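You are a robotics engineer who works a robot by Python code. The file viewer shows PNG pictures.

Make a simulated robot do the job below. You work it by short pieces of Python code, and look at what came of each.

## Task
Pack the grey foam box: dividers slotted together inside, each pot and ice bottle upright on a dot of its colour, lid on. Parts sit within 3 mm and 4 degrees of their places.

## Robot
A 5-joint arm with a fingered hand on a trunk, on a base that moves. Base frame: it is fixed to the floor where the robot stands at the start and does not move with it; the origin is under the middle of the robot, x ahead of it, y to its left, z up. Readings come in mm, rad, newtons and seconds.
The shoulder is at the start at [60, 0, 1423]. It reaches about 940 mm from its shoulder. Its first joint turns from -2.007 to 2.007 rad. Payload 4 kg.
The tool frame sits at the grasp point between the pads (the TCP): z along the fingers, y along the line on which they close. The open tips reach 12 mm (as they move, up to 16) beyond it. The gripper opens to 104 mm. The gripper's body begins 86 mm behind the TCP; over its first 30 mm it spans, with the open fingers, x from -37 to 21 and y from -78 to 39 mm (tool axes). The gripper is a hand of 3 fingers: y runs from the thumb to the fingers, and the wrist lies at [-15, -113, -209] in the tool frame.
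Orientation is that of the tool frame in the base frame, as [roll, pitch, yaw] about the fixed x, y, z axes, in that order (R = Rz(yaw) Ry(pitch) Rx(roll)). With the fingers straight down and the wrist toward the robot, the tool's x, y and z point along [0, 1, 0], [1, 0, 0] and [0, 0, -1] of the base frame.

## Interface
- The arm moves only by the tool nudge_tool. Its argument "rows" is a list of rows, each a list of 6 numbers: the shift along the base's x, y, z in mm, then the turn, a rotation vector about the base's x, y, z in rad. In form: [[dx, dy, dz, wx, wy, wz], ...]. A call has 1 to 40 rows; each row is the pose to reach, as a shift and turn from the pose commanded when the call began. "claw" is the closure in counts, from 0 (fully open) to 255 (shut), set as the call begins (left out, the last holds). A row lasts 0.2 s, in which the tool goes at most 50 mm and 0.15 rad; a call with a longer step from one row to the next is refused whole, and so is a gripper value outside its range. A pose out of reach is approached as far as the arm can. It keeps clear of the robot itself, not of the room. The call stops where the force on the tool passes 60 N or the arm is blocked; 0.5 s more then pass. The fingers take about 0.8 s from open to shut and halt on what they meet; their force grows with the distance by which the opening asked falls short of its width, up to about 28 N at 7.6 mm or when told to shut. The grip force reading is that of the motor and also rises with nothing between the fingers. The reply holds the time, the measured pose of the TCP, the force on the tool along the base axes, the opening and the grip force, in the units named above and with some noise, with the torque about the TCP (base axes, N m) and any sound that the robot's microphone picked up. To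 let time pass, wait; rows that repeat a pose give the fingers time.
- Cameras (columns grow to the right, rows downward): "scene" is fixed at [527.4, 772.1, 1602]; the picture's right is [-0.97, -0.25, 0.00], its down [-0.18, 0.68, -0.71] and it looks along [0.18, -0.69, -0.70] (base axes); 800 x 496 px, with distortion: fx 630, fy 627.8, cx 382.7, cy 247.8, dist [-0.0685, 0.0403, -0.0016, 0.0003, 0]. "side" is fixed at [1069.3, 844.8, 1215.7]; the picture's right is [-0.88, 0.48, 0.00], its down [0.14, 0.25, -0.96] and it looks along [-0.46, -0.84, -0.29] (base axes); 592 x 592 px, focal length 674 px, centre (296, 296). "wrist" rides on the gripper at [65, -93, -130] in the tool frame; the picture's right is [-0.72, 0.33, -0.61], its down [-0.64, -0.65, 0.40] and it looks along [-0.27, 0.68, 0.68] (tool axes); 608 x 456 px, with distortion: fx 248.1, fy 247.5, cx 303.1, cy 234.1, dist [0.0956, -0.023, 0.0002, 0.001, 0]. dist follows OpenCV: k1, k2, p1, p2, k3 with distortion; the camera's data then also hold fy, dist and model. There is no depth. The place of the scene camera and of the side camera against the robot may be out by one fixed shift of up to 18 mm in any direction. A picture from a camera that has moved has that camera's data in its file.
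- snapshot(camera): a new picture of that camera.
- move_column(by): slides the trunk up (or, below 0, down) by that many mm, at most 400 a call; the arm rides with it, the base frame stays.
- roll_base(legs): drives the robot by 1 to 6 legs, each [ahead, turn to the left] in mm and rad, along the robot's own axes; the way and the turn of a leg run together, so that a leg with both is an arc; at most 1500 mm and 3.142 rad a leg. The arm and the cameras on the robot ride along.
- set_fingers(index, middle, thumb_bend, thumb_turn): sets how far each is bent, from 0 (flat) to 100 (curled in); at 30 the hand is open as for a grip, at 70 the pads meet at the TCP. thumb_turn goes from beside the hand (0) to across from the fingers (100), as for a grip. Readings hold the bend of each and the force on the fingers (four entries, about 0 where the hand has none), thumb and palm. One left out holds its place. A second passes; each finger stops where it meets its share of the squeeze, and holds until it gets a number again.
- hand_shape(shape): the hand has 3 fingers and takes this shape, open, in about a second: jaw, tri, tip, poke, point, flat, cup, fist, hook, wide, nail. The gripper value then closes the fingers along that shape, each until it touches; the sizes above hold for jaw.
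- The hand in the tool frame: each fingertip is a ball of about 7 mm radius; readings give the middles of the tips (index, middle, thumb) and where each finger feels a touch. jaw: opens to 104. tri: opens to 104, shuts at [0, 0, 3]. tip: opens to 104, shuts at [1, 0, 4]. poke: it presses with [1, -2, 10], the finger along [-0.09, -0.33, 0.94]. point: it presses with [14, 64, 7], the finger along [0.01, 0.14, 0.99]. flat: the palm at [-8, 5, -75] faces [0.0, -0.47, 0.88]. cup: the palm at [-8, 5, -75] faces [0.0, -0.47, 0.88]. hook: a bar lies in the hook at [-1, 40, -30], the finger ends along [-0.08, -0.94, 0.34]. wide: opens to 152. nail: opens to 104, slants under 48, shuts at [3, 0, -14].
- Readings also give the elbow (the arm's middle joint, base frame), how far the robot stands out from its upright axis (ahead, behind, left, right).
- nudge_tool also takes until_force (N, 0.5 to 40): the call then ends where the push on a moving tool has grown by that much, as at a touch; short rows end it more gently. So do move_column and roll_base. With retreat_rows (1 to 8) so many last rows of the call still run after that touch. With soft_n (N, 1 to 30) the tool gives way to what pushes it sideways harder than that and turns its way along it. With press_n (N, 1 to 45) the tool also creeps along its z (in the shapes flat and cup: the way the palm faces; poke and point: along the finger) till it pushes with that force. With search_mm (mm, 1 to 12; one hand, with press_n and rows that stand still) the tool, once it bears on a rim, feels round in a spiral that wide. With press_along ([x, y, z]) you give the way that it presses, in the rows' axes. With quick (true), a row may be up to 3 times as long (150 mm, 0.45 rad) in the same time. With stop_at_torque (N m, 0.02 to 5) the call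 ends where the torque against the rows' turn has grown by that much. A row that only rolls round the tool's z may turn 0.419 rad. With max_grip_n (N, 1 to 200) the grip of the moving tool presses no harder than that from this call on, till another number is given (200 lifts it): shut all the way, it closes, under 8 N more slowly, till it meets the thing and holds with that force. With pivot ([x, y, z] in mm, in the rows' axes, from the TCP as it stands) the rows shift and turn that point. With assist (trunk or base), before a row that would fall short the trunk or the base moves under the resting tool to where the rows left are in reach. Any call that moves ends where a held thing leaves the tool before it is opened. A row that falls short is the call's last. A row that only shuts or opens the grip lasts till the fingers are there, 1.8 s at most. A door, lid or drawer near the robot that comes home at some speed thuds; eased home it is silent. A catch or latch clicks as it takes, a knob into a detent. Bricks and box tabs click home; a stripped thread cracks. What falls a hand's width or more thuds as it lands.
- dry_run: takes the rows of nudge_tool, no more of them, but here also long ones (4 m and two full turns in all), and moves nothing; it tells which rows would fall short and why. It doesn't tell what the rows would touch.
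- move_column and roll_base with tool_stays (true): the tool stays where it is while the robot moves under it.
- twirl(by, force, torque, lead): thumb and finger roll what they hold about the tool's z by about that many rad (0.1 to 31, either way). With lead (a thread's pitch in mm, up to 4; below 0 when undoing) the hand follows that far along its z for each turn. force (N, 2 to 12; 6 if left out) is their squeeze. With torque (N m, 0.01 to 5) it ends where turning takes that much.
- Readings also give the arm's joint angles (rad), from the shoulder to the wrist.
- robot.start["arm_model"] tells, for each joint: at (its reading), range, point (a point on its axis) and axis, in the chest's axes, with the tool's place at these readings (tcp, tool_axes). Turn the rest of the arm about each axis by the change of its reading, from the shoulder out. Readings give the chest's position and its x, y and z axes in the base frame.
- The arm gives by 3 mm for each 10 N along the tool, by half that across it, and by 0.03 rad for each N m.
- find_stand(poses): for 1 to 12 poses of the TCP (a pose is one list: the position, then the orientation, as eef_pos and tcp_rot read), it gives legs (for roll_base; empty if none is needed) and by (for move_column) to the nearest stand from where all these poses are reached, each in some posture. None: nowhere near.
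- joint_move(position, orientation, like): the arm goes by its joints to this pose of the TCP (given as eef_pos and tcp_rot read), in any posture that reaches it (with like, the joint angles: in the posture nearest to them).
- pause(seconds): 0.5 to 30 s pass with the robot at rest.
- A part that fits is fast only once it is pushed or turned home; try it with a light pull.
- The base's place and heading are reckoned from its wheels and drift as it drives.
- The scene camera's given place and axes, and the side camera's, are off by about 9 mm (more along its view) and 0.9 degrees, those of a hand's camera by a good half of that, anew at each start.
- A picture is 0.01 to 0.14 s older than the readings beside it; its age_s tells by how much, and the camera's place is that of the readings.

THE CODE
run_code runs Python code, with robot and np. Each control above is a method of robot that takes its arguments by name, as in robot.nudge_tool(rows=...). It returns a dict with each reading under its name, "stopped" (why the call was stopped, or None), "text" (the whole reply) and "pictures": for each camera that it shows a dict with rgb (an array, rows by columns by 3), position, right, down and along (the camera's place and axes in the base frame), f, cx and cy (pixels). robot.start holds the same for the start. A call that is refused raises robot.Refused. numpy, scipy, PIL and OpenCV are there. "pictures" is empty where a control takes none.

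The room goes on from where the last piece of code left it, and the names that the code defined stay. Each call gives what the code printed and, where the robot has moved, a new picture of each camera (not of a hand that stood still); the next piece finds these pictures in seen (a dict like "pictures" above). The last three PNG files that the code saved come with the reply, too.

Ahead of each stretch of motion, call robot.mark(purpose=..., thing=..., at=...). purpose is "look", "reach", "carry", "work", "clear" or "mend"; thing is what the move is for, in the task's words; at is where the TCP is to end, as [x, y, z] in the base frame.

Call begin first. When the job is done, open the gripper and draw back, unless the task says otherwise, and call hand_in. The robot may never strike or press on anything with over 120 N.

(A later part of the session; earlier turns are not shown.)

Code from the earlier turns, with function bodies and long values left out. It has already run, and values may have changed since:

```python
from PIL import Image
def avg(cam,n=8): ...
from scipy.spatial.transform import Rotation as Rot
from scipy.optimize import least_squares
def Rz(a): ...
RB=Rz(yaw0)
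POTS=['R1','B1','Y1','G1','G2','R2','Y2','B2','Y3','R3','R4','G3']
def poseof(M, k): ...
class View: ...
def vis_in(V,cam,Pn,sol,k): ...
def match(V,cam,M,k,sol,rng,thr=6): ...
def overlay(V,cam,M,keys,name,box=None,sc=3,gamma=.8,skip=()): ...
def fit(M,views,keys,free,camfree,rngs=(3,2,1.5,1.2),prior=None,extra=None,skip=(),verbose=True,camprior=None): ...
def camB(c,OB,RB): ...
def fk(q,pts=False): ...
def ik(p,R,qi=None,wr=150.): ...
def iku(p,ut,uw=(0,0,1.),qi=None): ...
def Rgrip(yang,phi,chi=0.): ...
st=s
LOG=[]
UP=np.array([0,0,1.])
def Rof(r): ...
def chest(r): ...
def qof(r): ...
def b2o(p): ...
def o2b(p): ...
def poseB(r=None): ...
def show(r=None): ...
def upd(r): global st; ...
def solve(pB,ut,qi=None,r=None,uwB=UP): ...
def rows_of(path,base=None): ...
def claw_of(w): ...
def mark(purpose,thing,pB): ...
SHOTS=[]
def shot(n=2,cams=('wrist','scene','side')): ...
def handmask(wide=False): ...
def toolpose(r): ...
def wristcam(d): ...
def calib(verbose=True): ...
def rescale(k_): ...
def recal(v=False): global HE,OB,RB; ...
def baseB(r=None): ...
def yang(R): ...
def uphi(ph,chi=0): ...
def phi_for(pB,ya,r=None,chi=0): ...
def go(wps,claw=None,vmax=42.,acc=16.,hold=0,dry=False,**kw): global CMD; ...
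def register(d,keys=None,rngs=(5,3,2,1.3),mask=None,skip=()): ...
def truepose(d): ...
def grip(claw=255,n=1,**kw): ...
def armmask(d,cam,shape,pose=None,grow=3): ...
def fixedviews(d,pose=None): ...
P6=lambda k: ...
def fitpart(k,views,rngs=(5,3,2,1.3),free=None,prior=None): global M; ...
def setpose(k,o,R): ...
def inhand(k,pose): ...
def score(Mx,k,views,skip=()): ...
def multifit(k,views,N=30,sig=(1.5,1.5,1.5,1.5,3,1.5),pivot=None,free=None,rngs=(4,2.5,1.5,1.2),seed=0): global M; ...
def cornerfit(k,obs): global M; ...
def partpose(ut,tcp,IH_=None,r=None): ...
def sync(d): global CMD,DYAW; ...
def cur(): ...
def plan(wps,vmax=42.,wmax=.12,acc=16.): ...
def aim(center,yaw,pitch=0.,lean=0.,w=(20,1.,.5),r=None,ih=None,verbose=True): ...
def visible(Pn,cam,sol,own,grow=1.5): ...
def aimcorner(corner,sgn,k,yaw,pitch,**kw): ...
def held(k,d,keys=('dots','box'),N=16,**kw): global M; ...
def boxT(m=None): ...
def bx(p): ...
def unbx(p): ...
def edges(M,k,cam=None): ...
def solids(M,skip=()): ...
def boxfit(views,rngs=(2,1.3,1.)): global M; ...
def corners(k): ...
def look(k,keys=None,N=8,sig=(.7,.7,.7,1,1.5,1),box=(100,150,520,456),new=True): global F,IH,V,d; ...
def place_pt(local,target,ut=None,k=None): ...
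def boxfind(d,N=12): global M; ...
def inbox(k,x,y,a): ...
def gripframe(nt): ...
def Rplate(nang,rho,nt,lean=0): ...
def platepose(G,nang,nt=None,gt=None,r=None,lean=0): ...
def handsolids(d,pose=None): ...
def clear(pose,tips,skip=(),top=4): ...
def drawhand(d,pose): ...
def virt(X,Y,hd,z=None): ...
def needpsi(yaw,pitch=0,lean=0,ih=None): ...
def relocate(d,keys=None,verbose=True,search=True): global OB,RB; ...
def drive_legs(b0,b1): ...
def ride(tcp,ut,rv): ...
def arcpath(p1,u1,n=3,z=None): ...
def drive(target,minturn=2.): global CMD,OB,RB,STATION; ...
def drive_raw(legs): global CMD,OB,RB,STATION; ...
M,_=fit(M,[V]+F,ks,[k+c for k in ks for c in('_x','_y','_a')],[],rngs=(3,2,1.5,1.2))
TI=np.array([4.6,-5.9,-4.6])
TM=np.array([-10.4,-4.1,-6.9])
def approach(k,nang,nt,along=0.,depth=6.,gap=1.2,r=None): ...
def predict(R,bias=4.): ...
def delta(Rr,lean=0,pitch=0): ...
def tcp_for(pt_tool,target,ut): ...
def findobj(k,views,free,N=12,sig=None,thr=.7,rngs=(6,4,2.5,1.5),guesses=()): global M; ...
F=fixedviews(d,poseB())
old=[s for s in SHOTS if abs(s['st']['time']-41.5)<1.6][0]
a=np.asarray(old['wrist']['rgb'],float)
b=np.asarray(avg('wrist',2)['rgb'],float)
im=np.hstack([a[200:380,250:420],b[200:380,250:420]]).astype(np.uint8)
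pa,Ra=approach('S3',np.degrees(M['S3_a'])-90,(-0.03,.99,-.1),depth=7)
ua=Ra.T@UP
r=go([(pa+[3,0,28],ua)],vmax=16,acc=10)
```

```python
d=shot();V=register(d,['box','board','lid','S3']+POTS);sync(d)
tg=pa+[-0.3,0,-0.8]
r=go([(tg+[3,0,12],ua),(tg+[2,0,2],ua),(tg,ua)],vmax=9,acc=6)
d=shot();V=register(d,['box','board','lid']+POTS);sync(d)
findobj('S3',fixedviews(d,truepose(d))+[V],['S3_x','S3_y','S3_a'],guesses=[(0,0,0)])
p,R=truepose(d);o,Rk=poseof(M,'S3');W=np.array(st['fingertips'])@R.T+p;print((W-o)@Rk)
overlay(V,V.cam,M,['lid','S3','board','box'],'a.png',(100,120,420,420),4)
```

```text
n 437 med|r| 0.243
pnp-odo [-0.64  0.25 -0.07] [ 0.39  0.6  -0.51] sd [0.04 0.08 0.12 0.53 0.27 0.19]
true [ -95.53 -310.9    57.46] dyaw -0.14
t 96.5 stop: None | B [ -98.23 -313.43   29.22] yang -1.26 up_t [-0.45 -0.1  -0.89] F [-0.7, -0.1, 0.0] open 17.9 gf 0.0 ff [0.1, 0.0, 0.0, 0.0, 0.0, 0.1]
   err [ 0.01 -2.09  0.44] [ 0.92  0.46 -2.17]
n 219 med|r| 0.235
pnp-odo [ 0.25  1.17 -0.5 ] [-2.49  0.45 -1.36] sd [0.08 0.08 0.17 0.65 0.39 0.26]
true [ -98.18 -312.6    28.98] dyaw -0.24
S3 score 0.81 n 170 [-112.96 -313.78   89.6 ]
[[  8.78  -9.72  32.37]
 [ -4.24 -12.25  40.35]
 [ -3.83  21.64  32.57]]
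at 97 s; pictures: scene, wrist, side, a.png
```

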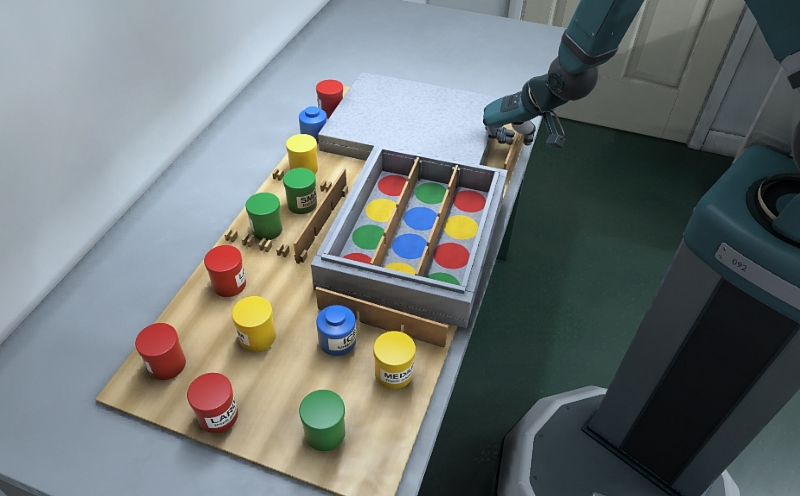

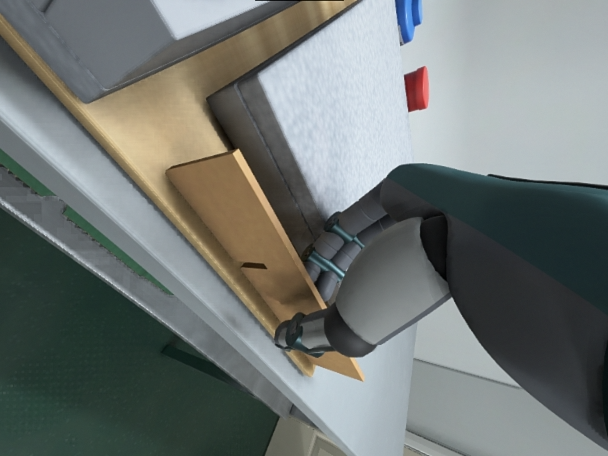

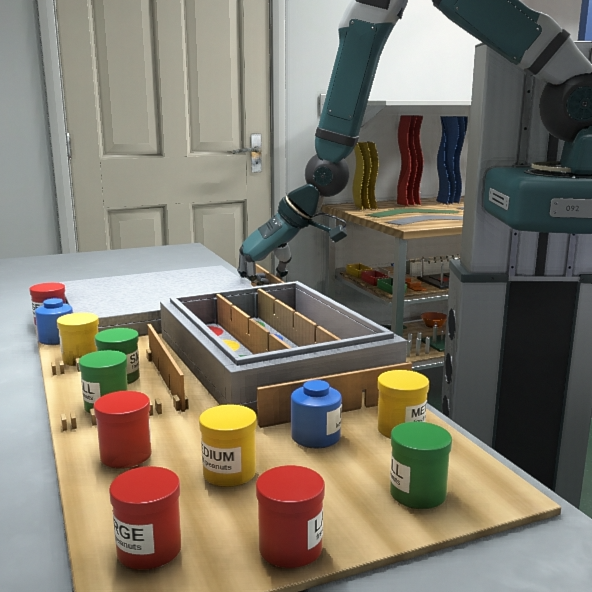

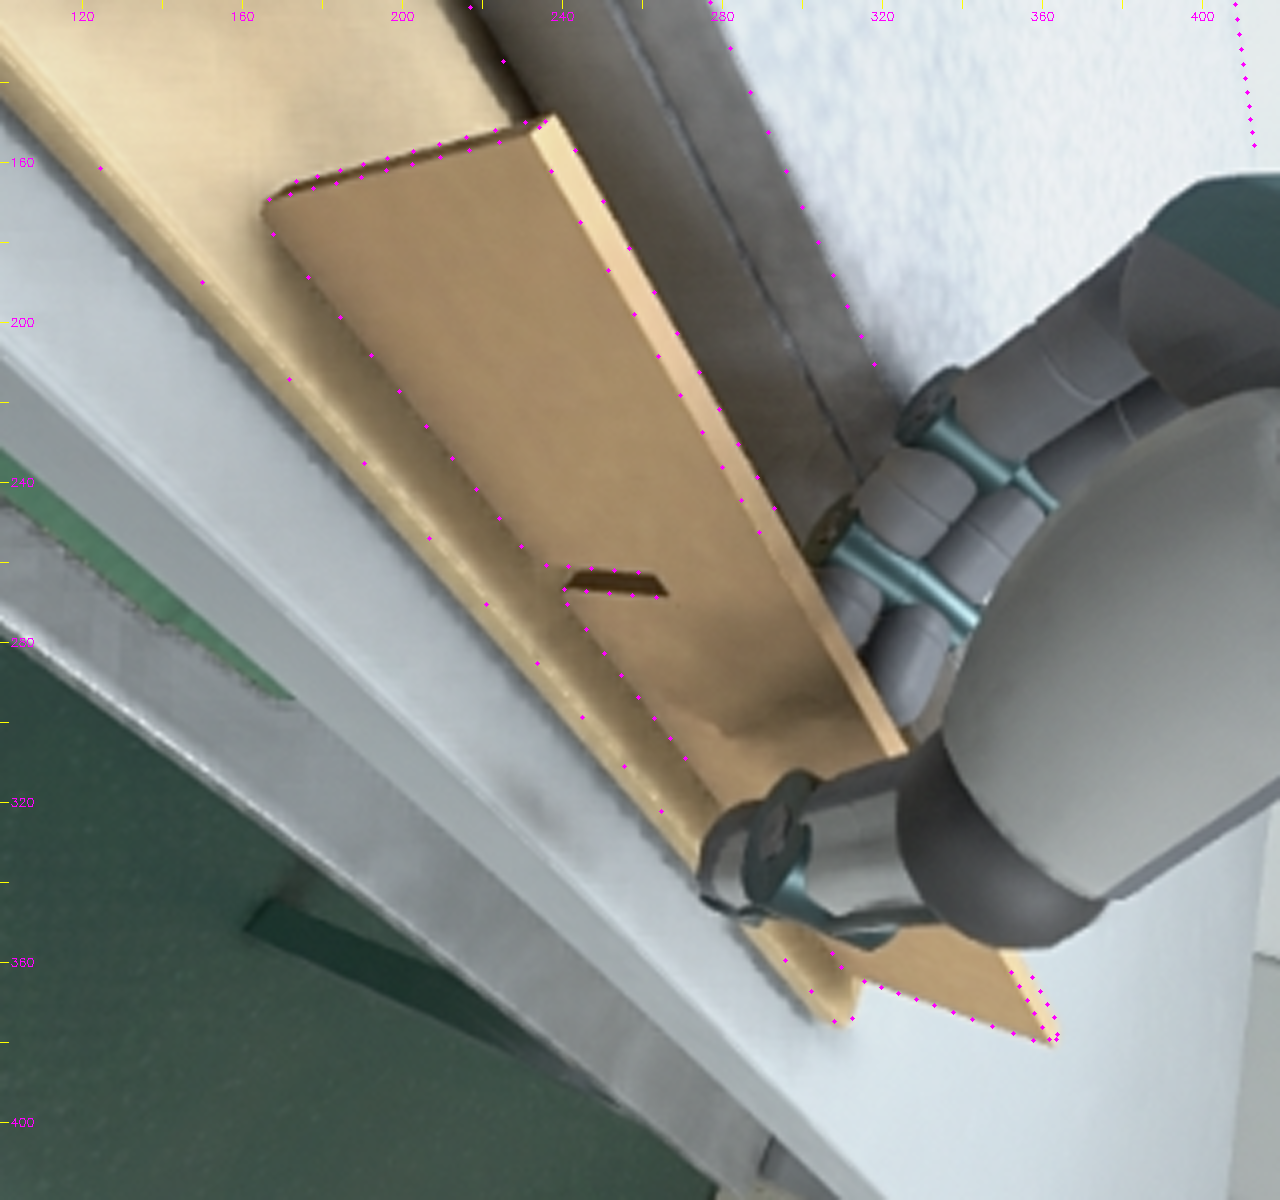

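```python
mark('reach','short divider',cur()[0])
upd(robot.set_fingers(thumb_bend=72));print(st['fingertips'],st['bend'],st['touch'])
d=shot();V=register(d,['box','board','lid']+POTS);sync(d)
findobj('S3',fixedviews(d,truepose(d))+[V],P6('S3'),sig=[2,2,1,.03,.1,.02],guesses=[(0,0,0,0,0,0),(0,0,0,0,.1,0),(0,0,0,0,-.1,0)])
IH=inhand('S3',truepose(d));print(IH,delta(IH[1]))
overlay(V,V.cam,M,['lid','S3','board','box'],'a.png',(100,120,420,420),4)
```

```text
t 97.7 stop: None | B [ -99.83 -312.87   29.52] yang -1.25 up_t [-0.45 -0.1  -0.89] F [-0.2, 0.3, 3.4] open 0.7 gf 27.0 ff [15.7, 11.2, 0.0, 0.0, 27.1, 0.0]
[[5.3, -3.1, -3.1], [-11.1, -1.7, -5.5], [-2.7, -15.1, 4.3]] [75.0, 75.0, 70.0, 100.0] [[6.1, -7.8, -2.1], [-13.8, -7.1, 1.0], [-1.1, -10.0, 4.0]]
n 223 med|r| 0.256
pnp-odo [0.48 0.41 0.83] [-2.94  0.15 -0.1 ] sd [0.1  0.08 0.2  0.64 0.45 0.27]
true [ -99.38 -312.74   30.68] dyaw -0.17
S3 score 0.85 n 112 [-106.49 -314.13   -0.14   93.38   -2.13    0.21]
(array([12.95, -3.78, 28.64]), array([[ 0.89, -0.01, -0.45],
       [-0.08, -0.99, -0.14],
       [-0.44,  0.16, -0.88]])) -221.01047739640904
at 98 s; pictures: scene, wrist, side, a.png
```

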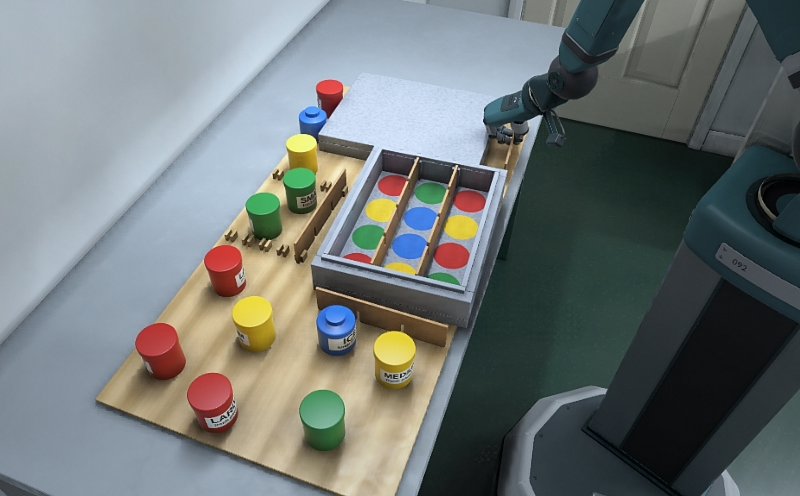

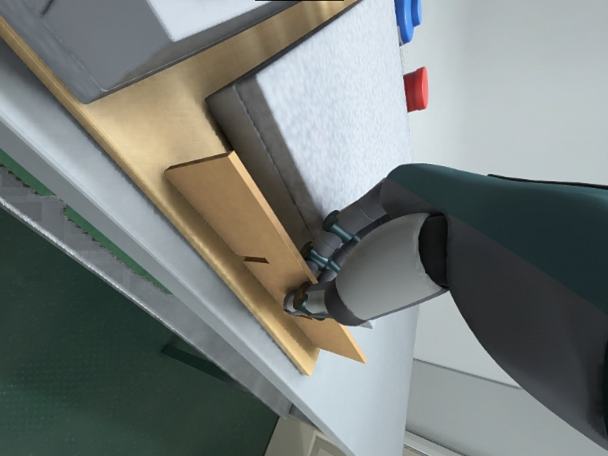

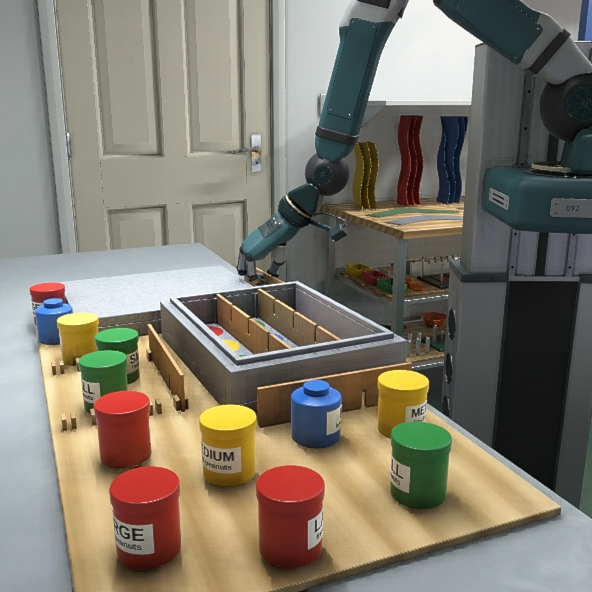

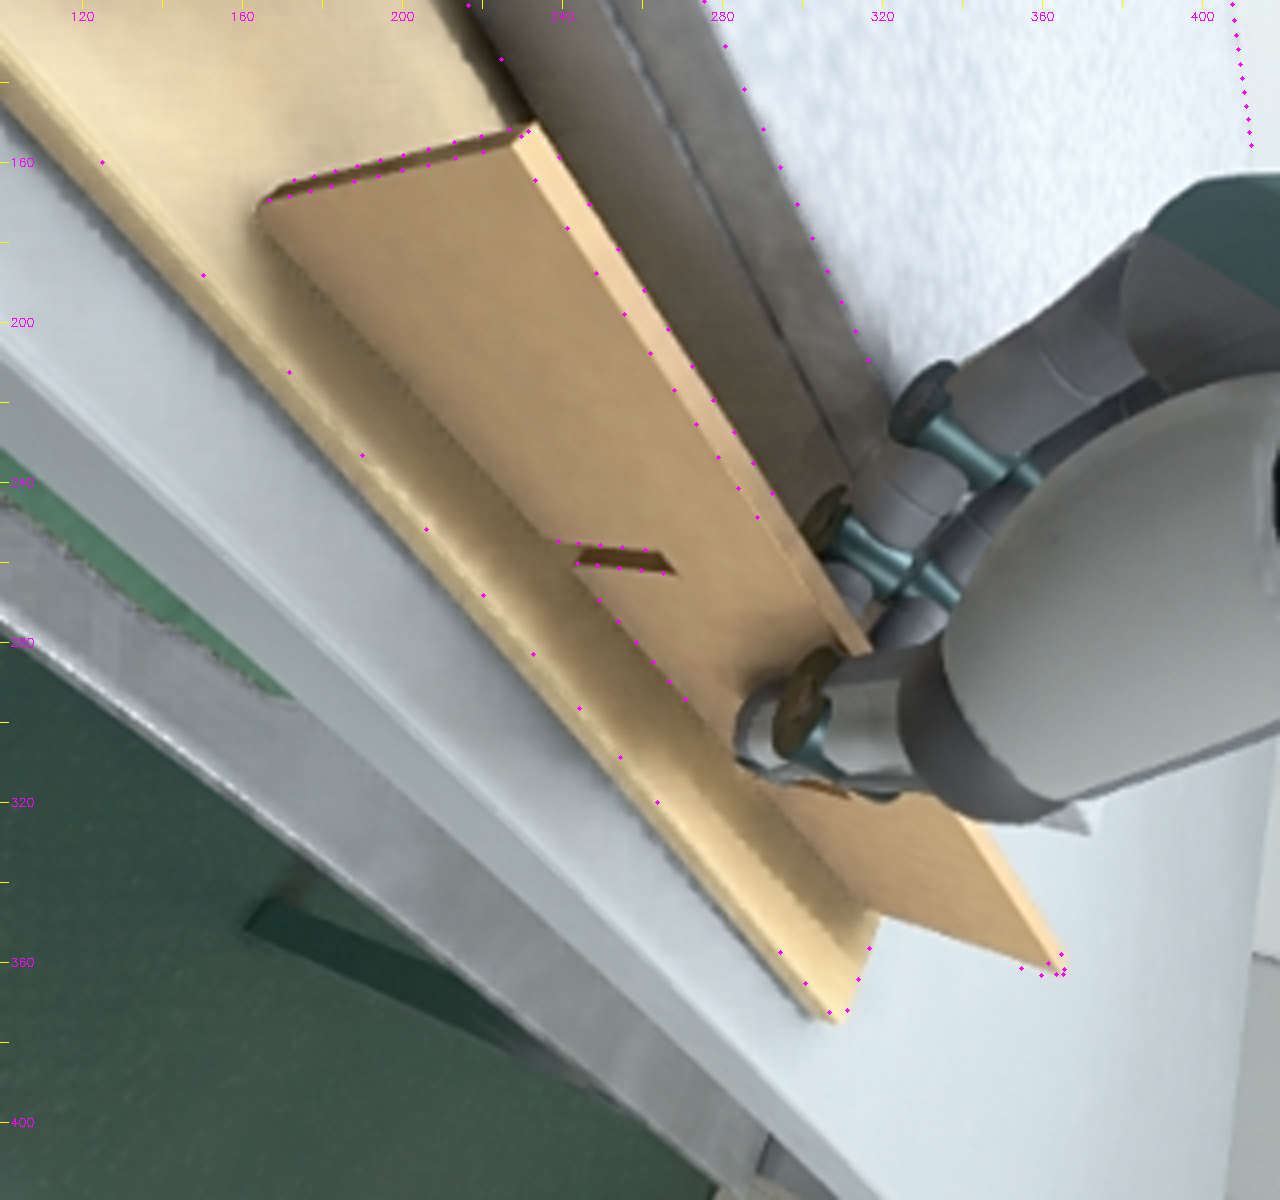

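```python
IH=(IH[0],IH[1]@Rz(np.pi));p,R=truepose(d);setpose('S3',p+R@IH[0],R@IH[1])
p,R=cur();tg=p+[10,0,110]
mark('carry','short divider',tg)
r=go([(p+[0,0,40],None),(tg,None)],vmax=26,acc=8)
print(r['fingertips'],r['finger forces'])
look('S3',keys=['box','board','lid','dots']+POTS,sig=(1,1,1,4,4,2))
print(IH,delta(IH[1]))
```

```text
t 99.6 stop: None | B [ -89.68 -311.82  138.33] yang -0.69 up_t [-0.45 -0.1  -0.89] F [-0.1, 0.3, 0.4] open 0.1 gf 24.2 ff [14.7, 9.7, 0.0, 0.1, 24.4, 0.0]
   err [-0.3   0.92 -2.35] [ 3.08 -3.68 -4.58]
[[5.2, -1.4, -4.1], [-9.7, -1.7, -6.8], [0.3, -14.0, 4.2]] [14.7, 9.7, 0.0, 0.1, 24.4, 0.0]
box -11.23 -23.83 3.06
n 467 med|r| 0.191
pnp-odo [0.08 0.08 0.19] [ 0.06  0.91 -0.65] sd [0.08 0.13 0.23 0.6  0.5  0.2 ]
score 207/236 after 17
n 232 med|r| 0.166
S3 {'x': (-94.13, 0.06), 'y': (-312.5, 0.05), 'z': (108.02, 0.09), 'a': (-90.7, 0.04), 'rx': (5.93, 0.1), 'ry': (-0.83, 0.06)}
true [ -89.77 -311.8   138.43] dyaw -0.04
in box: bottom [ -91.58 -185.16  106.59] [-104.83 -382.49  109.45] top [ -96.46 -184.14  154.14] [-109.72 -381.48  157.  ]
(array([13.25, -1.21, 27.71]), array([[-0.9 , -0.09, -0.43],
       [-0.  ,  0.98, -0.21],
       [ 0.44, -0.18, -0.88]])) -38.36043531927564
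at 100 s; pictures: scene, wrist, side, a.png
```

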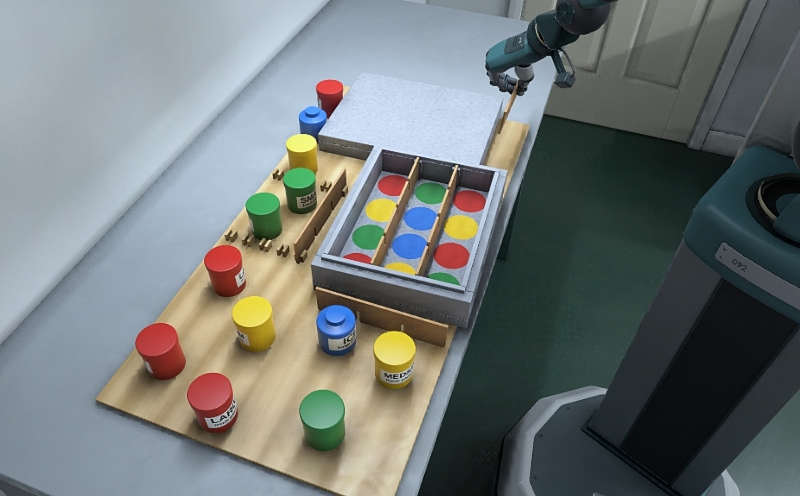

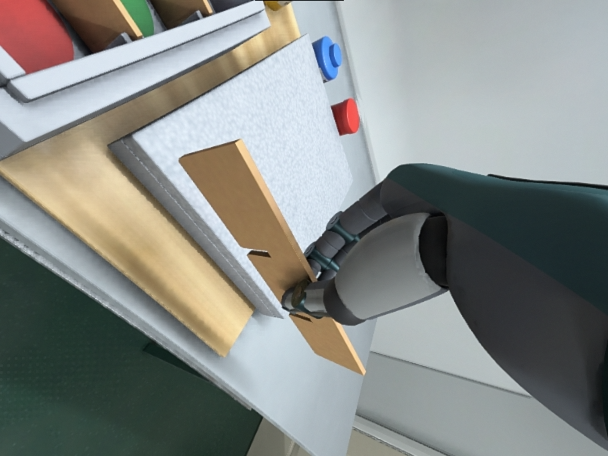

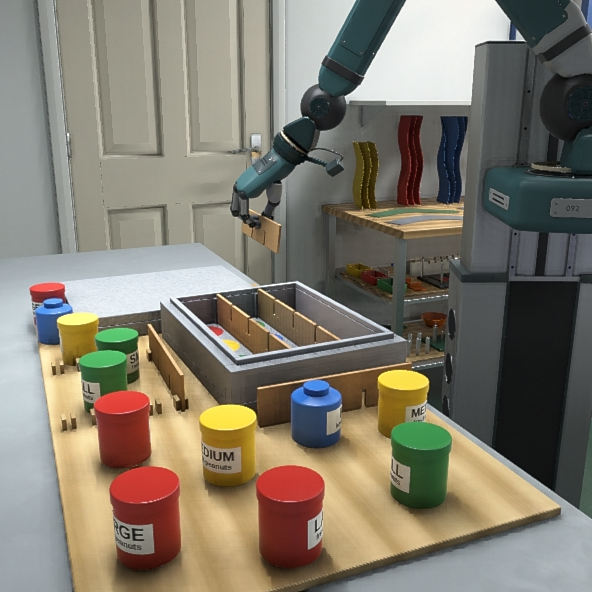

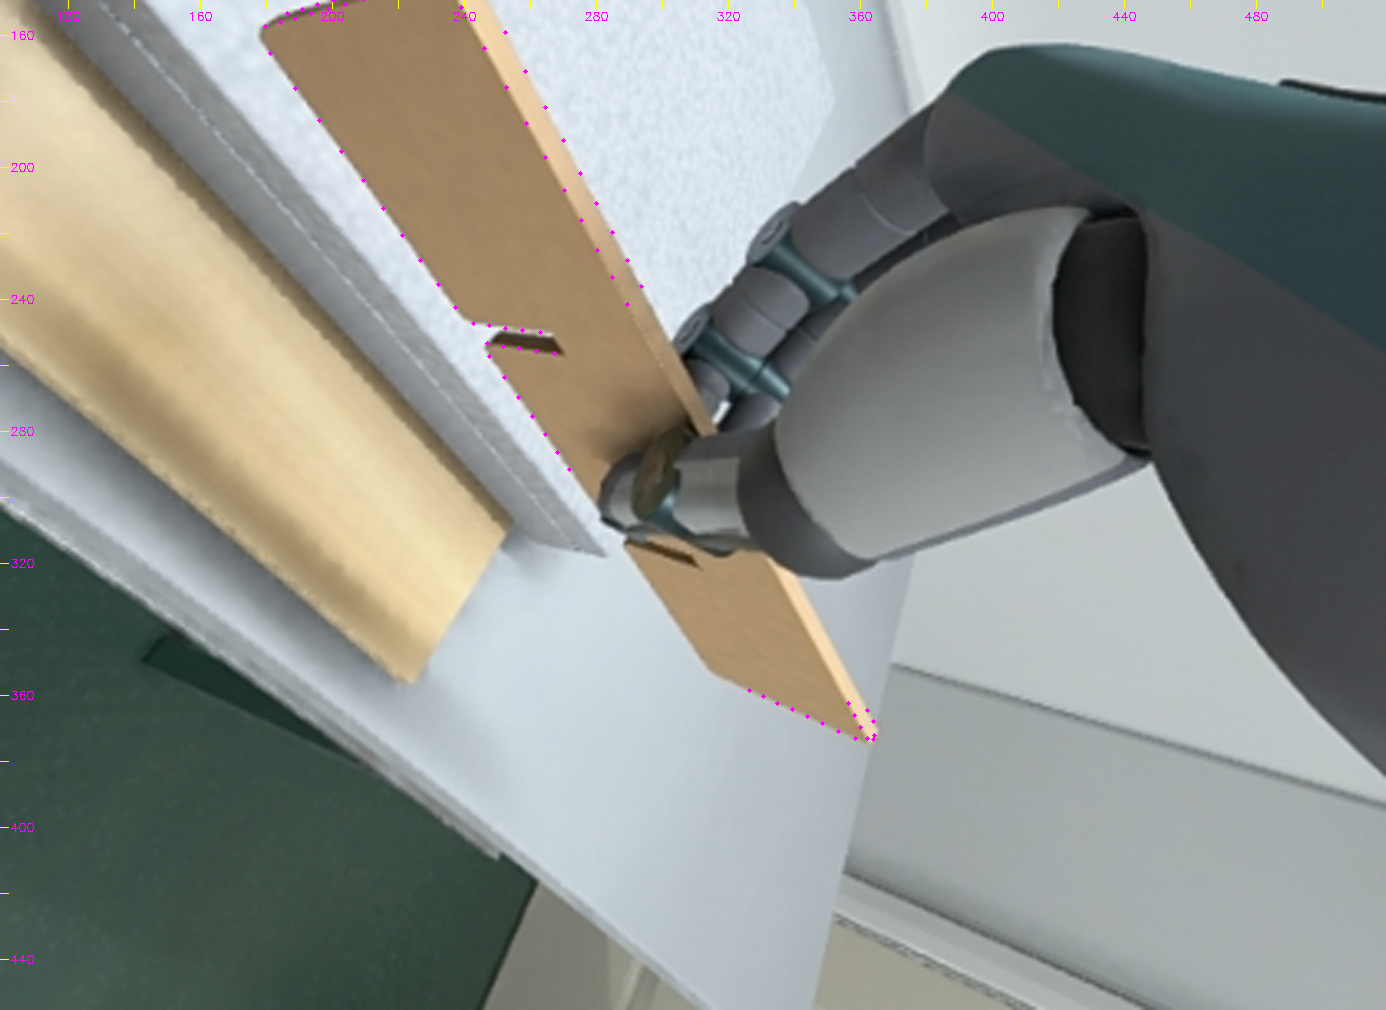

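```python
print(robot.start['stands out'])
last=None
for l in LOG:
    b=l['robot x, y, heading']
    if last is None or abs(b[0]-last[0])+abs(b[1]-last[1])>8 or abs(b[2]-last[2])>.02:
        print(l['time'],b,l['stands out'],l['stopped']);last=b
ba=np.degrees(M['box_a'])
print(needpsi(ba)[:2],needpsi(ba,0,3)[:2],needpsi(ba,0,-3)[:2],needpsi(ba,2,0)[:2])
c=bx((0,0,M['zf']))
for X,Y,hd in [(-505,-700,88),(-505,-720,88),(-505,-700,60),(-505,-670,45),(-505,-640,30),(-500,-600,0)]:
    rv=virt(X,Y,hd);print((X,Y,hd),end=' ')
    aim(c,ba,r=rv);aim(c+[0,0,60],ba,r=rv)
```

```text
[330.0, 286.0, 326.0, 326.0]
3.6 [-3.3, -2.3, -0.001] [588.0, 286.0, 326.0, 326.0] None
4.9 [175.3, -2.2, -0.001] [590.0, 286.0, 326.0, 326.0] None
51.0 [173.7, 0.3, 0.484] [748.0, 286.0, 326.0, 326.0] None
66.3 [211.5, 204.4, 1.243] [286.0, 286.0, 326.0, 522.0] stopped in leg 2: the robot was blocked (the scanner: something stands in the base's way); the commanded pose is now the measured one
76.9 [147.8, 79.6, 0.994] [286.0, 286.0, 326.0, 622.0] None
(np.float64(54.70286994246934), np.float64(34.388705708433825)) (np.float64(57.23240454687687), np.float64(36.78237618617999)) (np.float64(51.769698736503464), np.float64(32.08379026636116)) (np.float64(57.08534441538398), np.float64(33.18002495485138))
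(-505, -700, 88) aim tcp [-12.18 -15.74  47.41] lean,pitch [-1.25 -0.37] yaw err -0.00 q [ 0.61  1.53  0.33  0.7  -0.9 ] e 0.00
aim tcp [-12.18 -15.74 107.41] lean,pitch [-1.25 -0.37] yaw err -0.00 q [ 0.61  1.36  0.48  0.71 -0.9 ] e 0.00
(-505, -720, 88) aim tcp [-12.47 -16.62  47.62] lean,pitch [-0.3  -0.29] yaw err -0.00 q [ 0.59  1.59  0.21  0.72 -0.88] e 9.65
aim tcp [-12.08 -16.61 107.63] lean,pitch [0. 0.] yaw err -0.73 q [ 0.6   1.5   0.21  0.81 -0.87] e 5.72
(-505, -700, 60) aim tcp [-11.92 -16.48  47.61] lean,pitch [0.2  0.06] yaw err 0.00 q [ 0.09  1.38  0.62  0.54 -0.86] e 0.00
aim tcp [-11.92 -16.48 107.61] lean,pitch [0.2  0.07] yaw err 0.00 q [ 0.09  1.26  0.69  0.59 -0.86] e 0.00
(-505, -670, 45) aim tcp [-11.93 -16.44  47.59] lean,pitch [0.12 0.04] yaw err 0.00 q [-0.17  1.26  0.88  0.41 -0.86] e 0.00
aim tcp [-11.93 -16.44 107.59] lean,pitch [0.12 0.04] yaw err 0.00 q [-0.17  1.14  0.92  0.48 -0.86] e 0.00
(-505, -640, 30) aim tcp [-11.96 -16.37  47.58] lean,pitch [-0.01 -0.  ] yaw err -0.00 q [-0.43  1.18  1.03  0.33 -0.87] e 0.00
aim tcp [-11.96 -16.37 107.58] lean,pitch [-0.01 -0.  ] yaw err -0.00 q [-0.43  1.07  1.07  0.41 -0.87] e 0.00
(-500, -600, 0) aim tcp [-11.91 -16.51  47.61] lean,pitch [0.26 0.08] yaw err 0.00 q [-0.96  1.13  1.14  0.27 -0.86] e 0.00
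aim tcp [-11.91 -16.51 107.61] lean,pitch [0.26 0.08] yaw err 0.00 q [-0.96  1.01  1.17  0.35 -0.86] e 0.00
at 100 s; pictures: none, as the robot has not moved
```

```python
from scipy.optimize import brentq
def standY(X,hd,c,yaw,Y0,Y1,ih=None):
    ps,_,Rt=needpsi(yaw,ih=ih);ih=ih or IH;tcp=np.array(c)-Rt@ih[0];ut=Rt.T@UP
    def f(Y):
        a,b,q,e=solve(tcp,ut,r=virt(X,Y,hd));return Rot.from_matrix(RB.T@b@Rt.T).as_rotvec()[2]
    Y=brentq(f,Y0,Y1,xtol=.5);a,b,q,e=solve(tcp,ut,r=virt(X,Y,hd));return Y,q,e
for hd in (50,60,66,72,80):
    print(hd,standY(-505,hd,c,ba,-560,-780))
def simlegs(legs,b=None):
    b=b or baseB();x,y,hd=b[0][0],b[0][1],np.radians(b[1]);out=[]
    for s_,a in legs:
        for i in range(10):
            ch=s_/10*(np.sinc(a/10/2/np.pi));x+=ch*np.cos(hd+a/20);y+=ch*np.sin(hd+a/20);hd+=a/10
            ext=max(np.array([[286,190],[150,326],[-150,326],[-286,190],[286,-190],[150,-326],[-150,-326],[-286,-190]])@[np.cos(hd),-np.sin(hd)])
            out.append((x,y,np.degrees(hd),(-143-0.01375*y)-(x+ext)))
    return np.array(out)
def sdrive(target,f=.5):
    "two arcs from here to target"
    b=baseB();da=np.radians(target[2]-b[1]);D=np.hypot(target[0]-b[0][0],target[1]-b[0][1]);sg=np.sign((target[0]-b[0][0])*np.cos(np.radians(b[1]))+(target[1]-b[0][1])*np.sin(np.radians(b[1])))
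    L=lambda x:[[x[0]*f,x[1]],[x[0]*(1-f),da-x[1]]]
    o=least_squares(lambda x:simlegs(L(x))[-1,:2]-target[:2],[sg*D,0.01],x_scale=[100,.1]);s=simlegs(L(o.x));print([(round(a),round(np.degrees(b_),1)) for a,b_ in L(o.x)],'min margin %.0f'%s[:,3].min());return L(o.x)
for f in (.05,.2,.5,.8): sdrive((-507,-700,62),f)
```

```text
50 (-674.431915143709, array([-0.08,  1.27,  0.85,  0.43, -0.87]), np.float64(4.0339868148897803e-13))
60 (-692.4609494041882, array([ 0.09,  1.34,  0.69,  0.5 , -0.87]), np.float64(4.482804839397647e-11))
66 (-703.2976168736302, array([ 0.2 ,  1.41,  0.56,  0.57, -0.87]), np.float64(1.075871855896191e-11))
72 (-713.8205251863045, array([ 0.3 ,  1.56,  0.27,  0.71, -0.87]), np.float64(5.950309549323731e-13))
80 (-723.1526531556937, array([ 0.44,  1.59,  0.21,  0.72, -0.87]), np.float64(8.607577957220151))
[(-34, np.float64(55.3)), (-640, np.float64(-59.5))] min margin -41
[(-135, np.float64(54.7)), (-538, np.float64(-58.9))] min margin -30
[(-335, np.float64(53.4)), (-335, np.float64(-57.6))] min margin -11
[(-534, np.float64(52.2)), (-134, np.float64(-56.4))] min margin 7
at 100 s; pictures: none, as the robot has not moved
```

```python
Xs,hs=-512,54
Ys,q,e=standY(Xs,hs,c,ba,-560,-780);print(Ys,q)
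rv=virt(Xs,Ys,hs)
tcp,ut=aim(bx((0,0,108)),ba,r=rv)
p1,u1=ride(tcp,ut,rv);print(p1)
b=baseB()
def three(target,l0=50,l1=50):
    b=baseB();da=np.radians(target[2]-b[1]);D=np.hypot(target[0]-b[0][0],target[1]-b[0][1]);sg=np.sign((target[0]-b[0][0])*np.cos(np.radians(b[1]))+(target[1]-b[0][1])*np.sin(np.radians(b[1])))
    L=lambda x:[[sg*l0,x[1]],[x[0],0.],[sg*l1,da-x[1]]]
    o=least_squares(lambda x:simlegs(L(x))[-1,:2]-target[:2],[sg*D,0.01],x_scale=[100,.1]);s=simlegs(L(o.x));print([(round(a),round(np.degrees(b_),1)) for a,b_ in L(o.x)],'min margin %.0f'%s[:,3].min());return L(o.x)
legs=three((Xs,Ys,hs),40,30)
wp=arcpath(p1,u1);path,rows=go(wp,dry=True);print(len(rows),[o2b(x[0]).round() for x in path[::4]])
```

```text
-691.6676024818282 [-0.01  1.36  0.65  0.52 -0.87]
aim tcp [-11.96 -16.37 137.81] lean,pitch [-0.02 -0.01] yaw err -0.00 q [-0.01  1.2   0.72  0.62 -0.87] e 0.00
ride q [-0.01  1.2   0.72  0.62 -0.87] e 0.0
[-180.8   709.32  138.03]
[(-40, np.float64(27.0)), (-569, np.float64(0.0)), (-30, np.float64(-39.1))] min margin 15
31 [array([ -81., -305.,  138.]), array([  22., -198.,  138.]), array([ 90., -48., 138.]), array([123., 114., 138.]), array([109., 278., 138.]), array([ 54., 434., 138.]), array([-32., 575., 138.]), array([-151.,  687.,  138.])]
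at 100 s; pictures: none, as the robot has not moved
```

```python
mark('carry','short divider',tcp)
r=go(wp,vmax=42,acc=10)
print(r['fingertips'],r['finger forces'])
r=drive_raw(legs)
print(r['fingertips'],r['finger forces'])
d=shot()
p,R=poseB();setpose('S3',p+R@IH[0],R@IH[1])
V=relocate(d,['dots','box','lid']+POTS);sync(d)
```

```text
t 106.7 stop: None | B [-180.09  708.03  139.53] yang 105.45 up_t [-0.43 -0.21 -0.88] F [-0.2, -0.4, 0.1] open 0.1 gf 23.4 ff [14.0, 9.6, 0.0, 0.0, 23.7, 0.0]
   err [ 0.71 -1.29  1.5 ] [-0.87 -3.89  3.13]
[[5.2, -1.4, -4.1], [-9.3, -3.3, -6.9], [0.5, -14.1, 3.5]] [14.0, 9.6, 0.0, 0.0, 23.7, 0.0]
legs [(-40, np.float64(27.0)), (-569, np.float64(0.0)), (-30, np.float64(-39.1))]
t 113.0 stop: None | B [-33.53 -16.7  139.56] yang 93.50 up_t [-0.43 -0.21 -0.88] F [-1.2, 0.3, 0.5] open 0.0 gf 23.2 ff [14.0, 9.4, 0.0, 0.0, 23.3, 0.0]
odo base [-532.2  -692.98] 54.26919907572549 expected -512.0158712993602 -691.5688660384352 53.99999736162808
[[5.4, -3.2, -4.7], [-9.3, -3.3, -6.9], [0.5, -14.1, 3.5]] [14.0, 9.4, 0.0, 0.0, 23.3, 0.0]
relocate score 0.83 n 730 tries 15 shift [-14.13  -1.34  -1.28] rot [0.19 0.03 0.06] base [-525.75 -693.44] hd 54.1
true [-24.67 -18.94 138.3 ] dyaw 0.24
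at 113 s; pictures: scene, wrist, side
```

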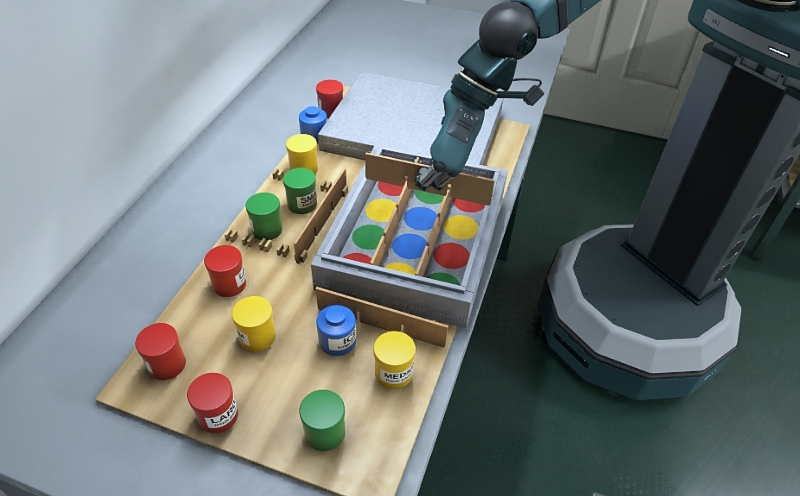

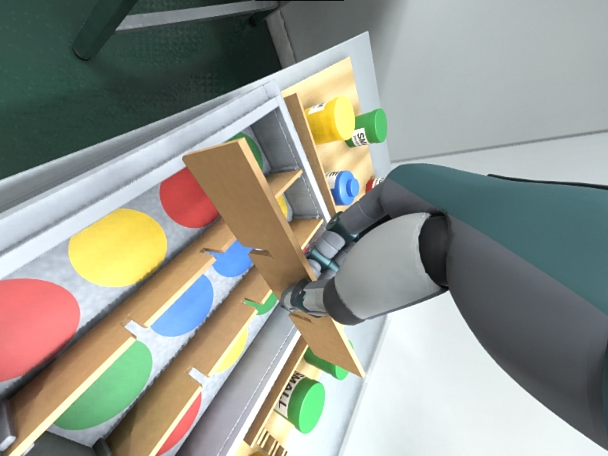

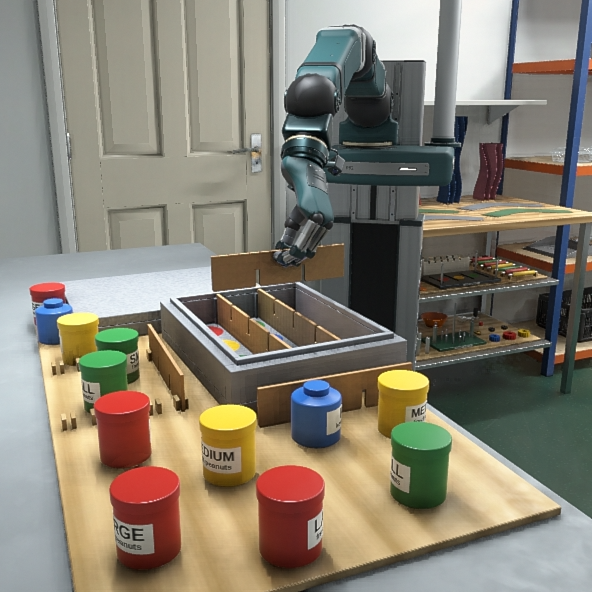

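```python
look('S3',keys=['dots','box','ribs']+POTS,new=False)
print(IH,delta(IH[1]))
for k in('L1','L2'):
    findobj(k,[V]+F,[k+'_x',k+'_y',k+'_a',k+'_rx'],sig=[.5,.5,.003,.01],guesses=[(0,0,0,0)],rngs=(2,1.5,1.2))
    o,Rk=poseof(M,k);print(k,'in box',unbx(o),'top',unbx(o+Rk@[0,0,M['dh']]))
ba=np.degrees(M['box_a'])
aim(bx((0,0,72)),ba);aim(bx((0,0,M['zf'])),ba)
overlay(V,V.cam,M,['S3','L1','L2','box','dots'],'a.png',(0,80,420,456),3.3)
```

```text
box -11.29 -23.81 3.04
n 708 med|r| 0.164
pnp-odo [-0.04 -0.27 -1.47] [ 3.22  0.51 -0.26] sd [0.07 0.09 0.1  0.32 0.36 0.18]
score 256/309 after 35
n 301 med|r| 0.191
S3 {'x': (-23.91, 0.05), 'y': (-25.84, 0.07), 'z': (108.49, 0.06), 'a': (2.12, 0.04), 'rx': (0.86, 0.11), 'ry': (-0.12, 0.05)}
true [-24.74 -18.9  138.31] dyaw 0.22
in box: bottom [-111.59    0.22  108.28] [ 86.18  -2.94 108.7 ] top [-111.7    -0.49  156.09] [ 86.07  -3.65 156.51]
(array([13.13, -0.74, 27.66]), array([[-0.9 , -0.11, -0.43],
       [-0.02,  0.98, -0.22],
       [ 0.44, -0.19, -0.88]])) -37.99338278966015
L1 score 0.83 n 324 [ 22.57 -23.13  93.2    0.33]
L1 in box [33.86 -1.12 17.77] top [34.13 -1.12 65.58]
L2 score 0.85 n 329 [-45.49 -26.85 -87.03   0.41]
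L2 in box [-34.31  -1.23  17.82] top [-34.65  -1.2   65.63]
aim tcp [-12.32 -16.11 101.62] lean,pitch [-0.63 -0.2 ] yaw err -0.00 q [-0.    1.35  0.53  0.68 -0.9 ] e 0.00
aim tcp [-12.31 -16.12  47.39] lean,pitch [-0.63 -0.2 ] yaw err -0.00 q [-0.    1.47  0.43  0.65 -0.9 ] e 0.00
at 113 s; pictures: a.png
```

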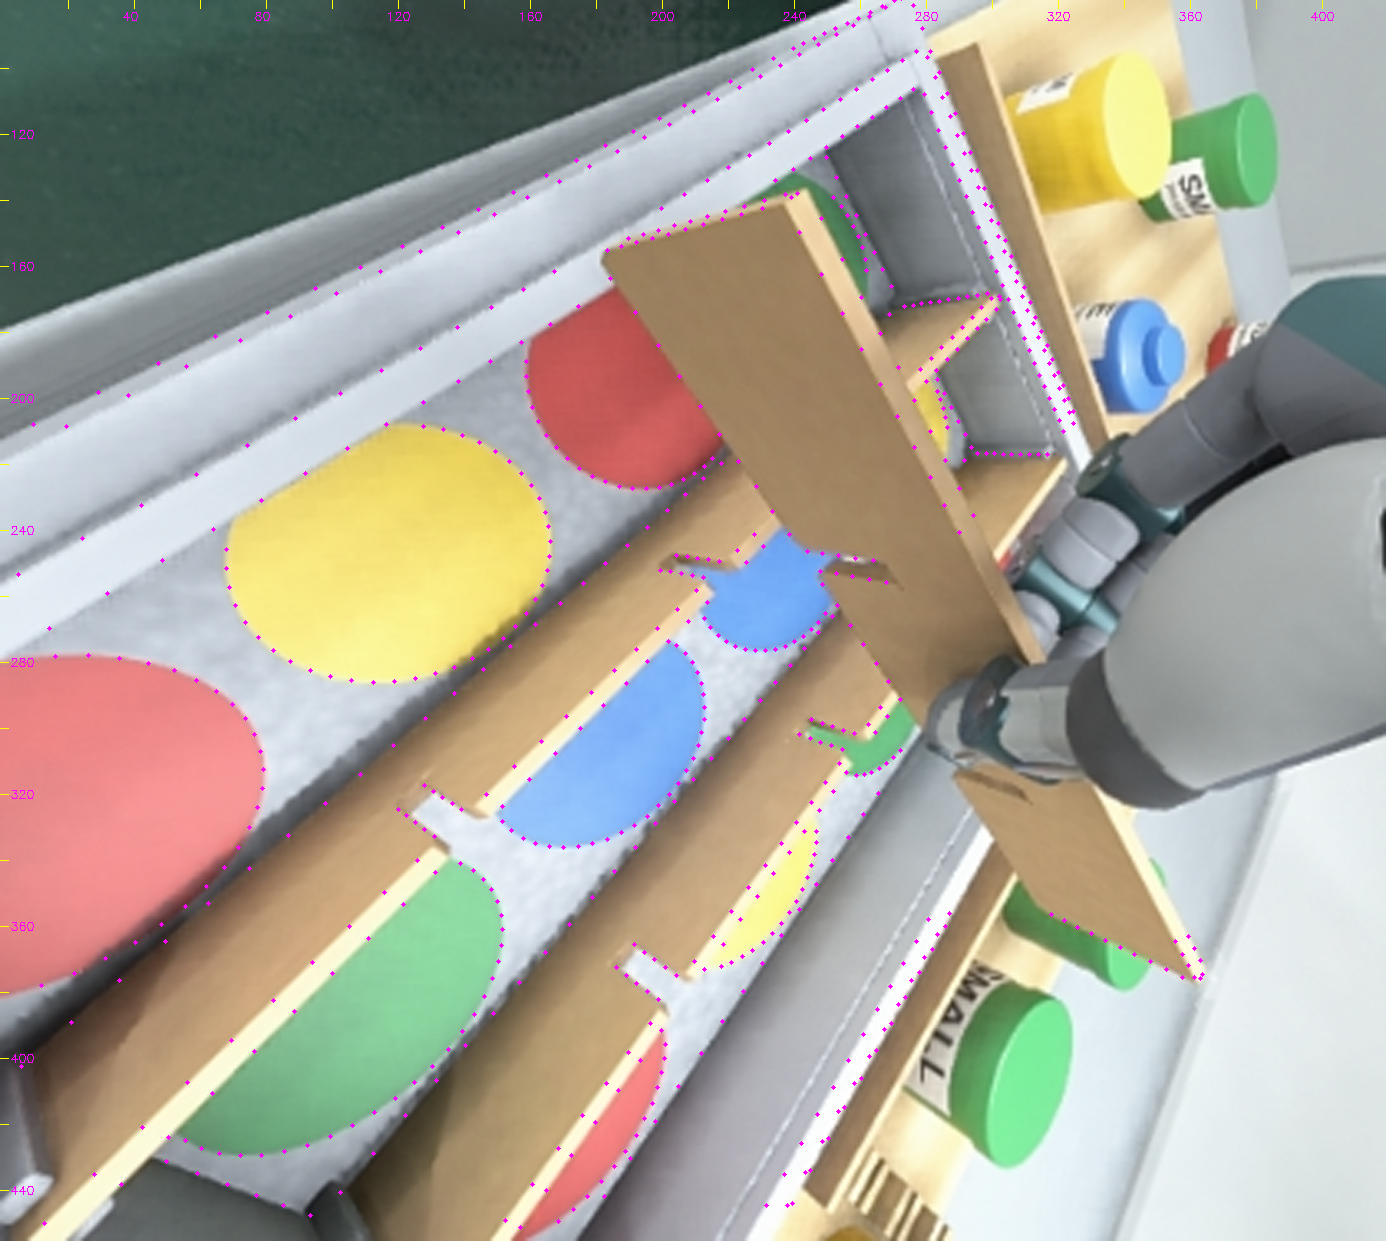

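```python
cx,cy=-0.15,-1.15
t1,u1=aim(bx((cx,cy,71)),ba)
mark('carry','short divider',t1)
r=go([(t1+[0,0,12],u1),(t1,u1)],vmax=12,acc=6,hold=1)
look('S3',keys=['dots','box','ribs','L1','L2']+POTS)
print(IH,delta(IH[1]))
overlay(V,V.cam,M,['S3','L1','L2','box'],'a.png',(100,100,420,420),4)
```

```text
aim tcp [-12.41 -17.25 100.62] lean,pitch [-0.66 -0.21] yaw err -0.00 q [ 0.    1.34  0.55  0.67 -0.9 ] e 0.00
t 114.5 stop: None | B [-12.44 -17.94 100.88] yang 94.08 up_t [-0.43 -0.23 -0.87] F [-0.1, -0.2, -0.4] open 0.0 gf 23.4 ff [13.9, 9.4, 0.0, 0.1, 23.4, 0.0]
   err [-0.03 -0.69  0.26] [ 1.09 -1.77  2.37]
box -11.26 -23.79 3.06
n 839 med|r| 0.203
pnp-odo [0.48 0.78 0.1 ] [ 2.52  1.59 -0.51] sd [0.04 0.06 0.07 0.25 0.27 0.16]
score 256/306 after 35
n 294 med|r| 0.177
S3 {'x': (-11.09, 0.05), 'y': (-24.53, 0.07), 'z': (71.26, 0.06), 'a': (2.69, 0.04), 'rx': (-0.36, 0.1), 'ry': (-0.24, 0.05)}
true [-12.08 -16.95 101.01] dyaw 0.25
in box: bottom [-98.76  -0.1   70.83] [99.03 -1.38 71.68] top [-98.96   0.2  118.65] [ 98.83  -1.08 119.49]
(array([13.19, -0.69, 27.74]), array([[-0.9 , -0.12, -0.43],
       [-0.02,  0.98, -0.22],
       [ 0.44, -0.19, -0.88]])) -37.82171799222267
at 115 s; pictures: scene, wrist, side, a.png
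```

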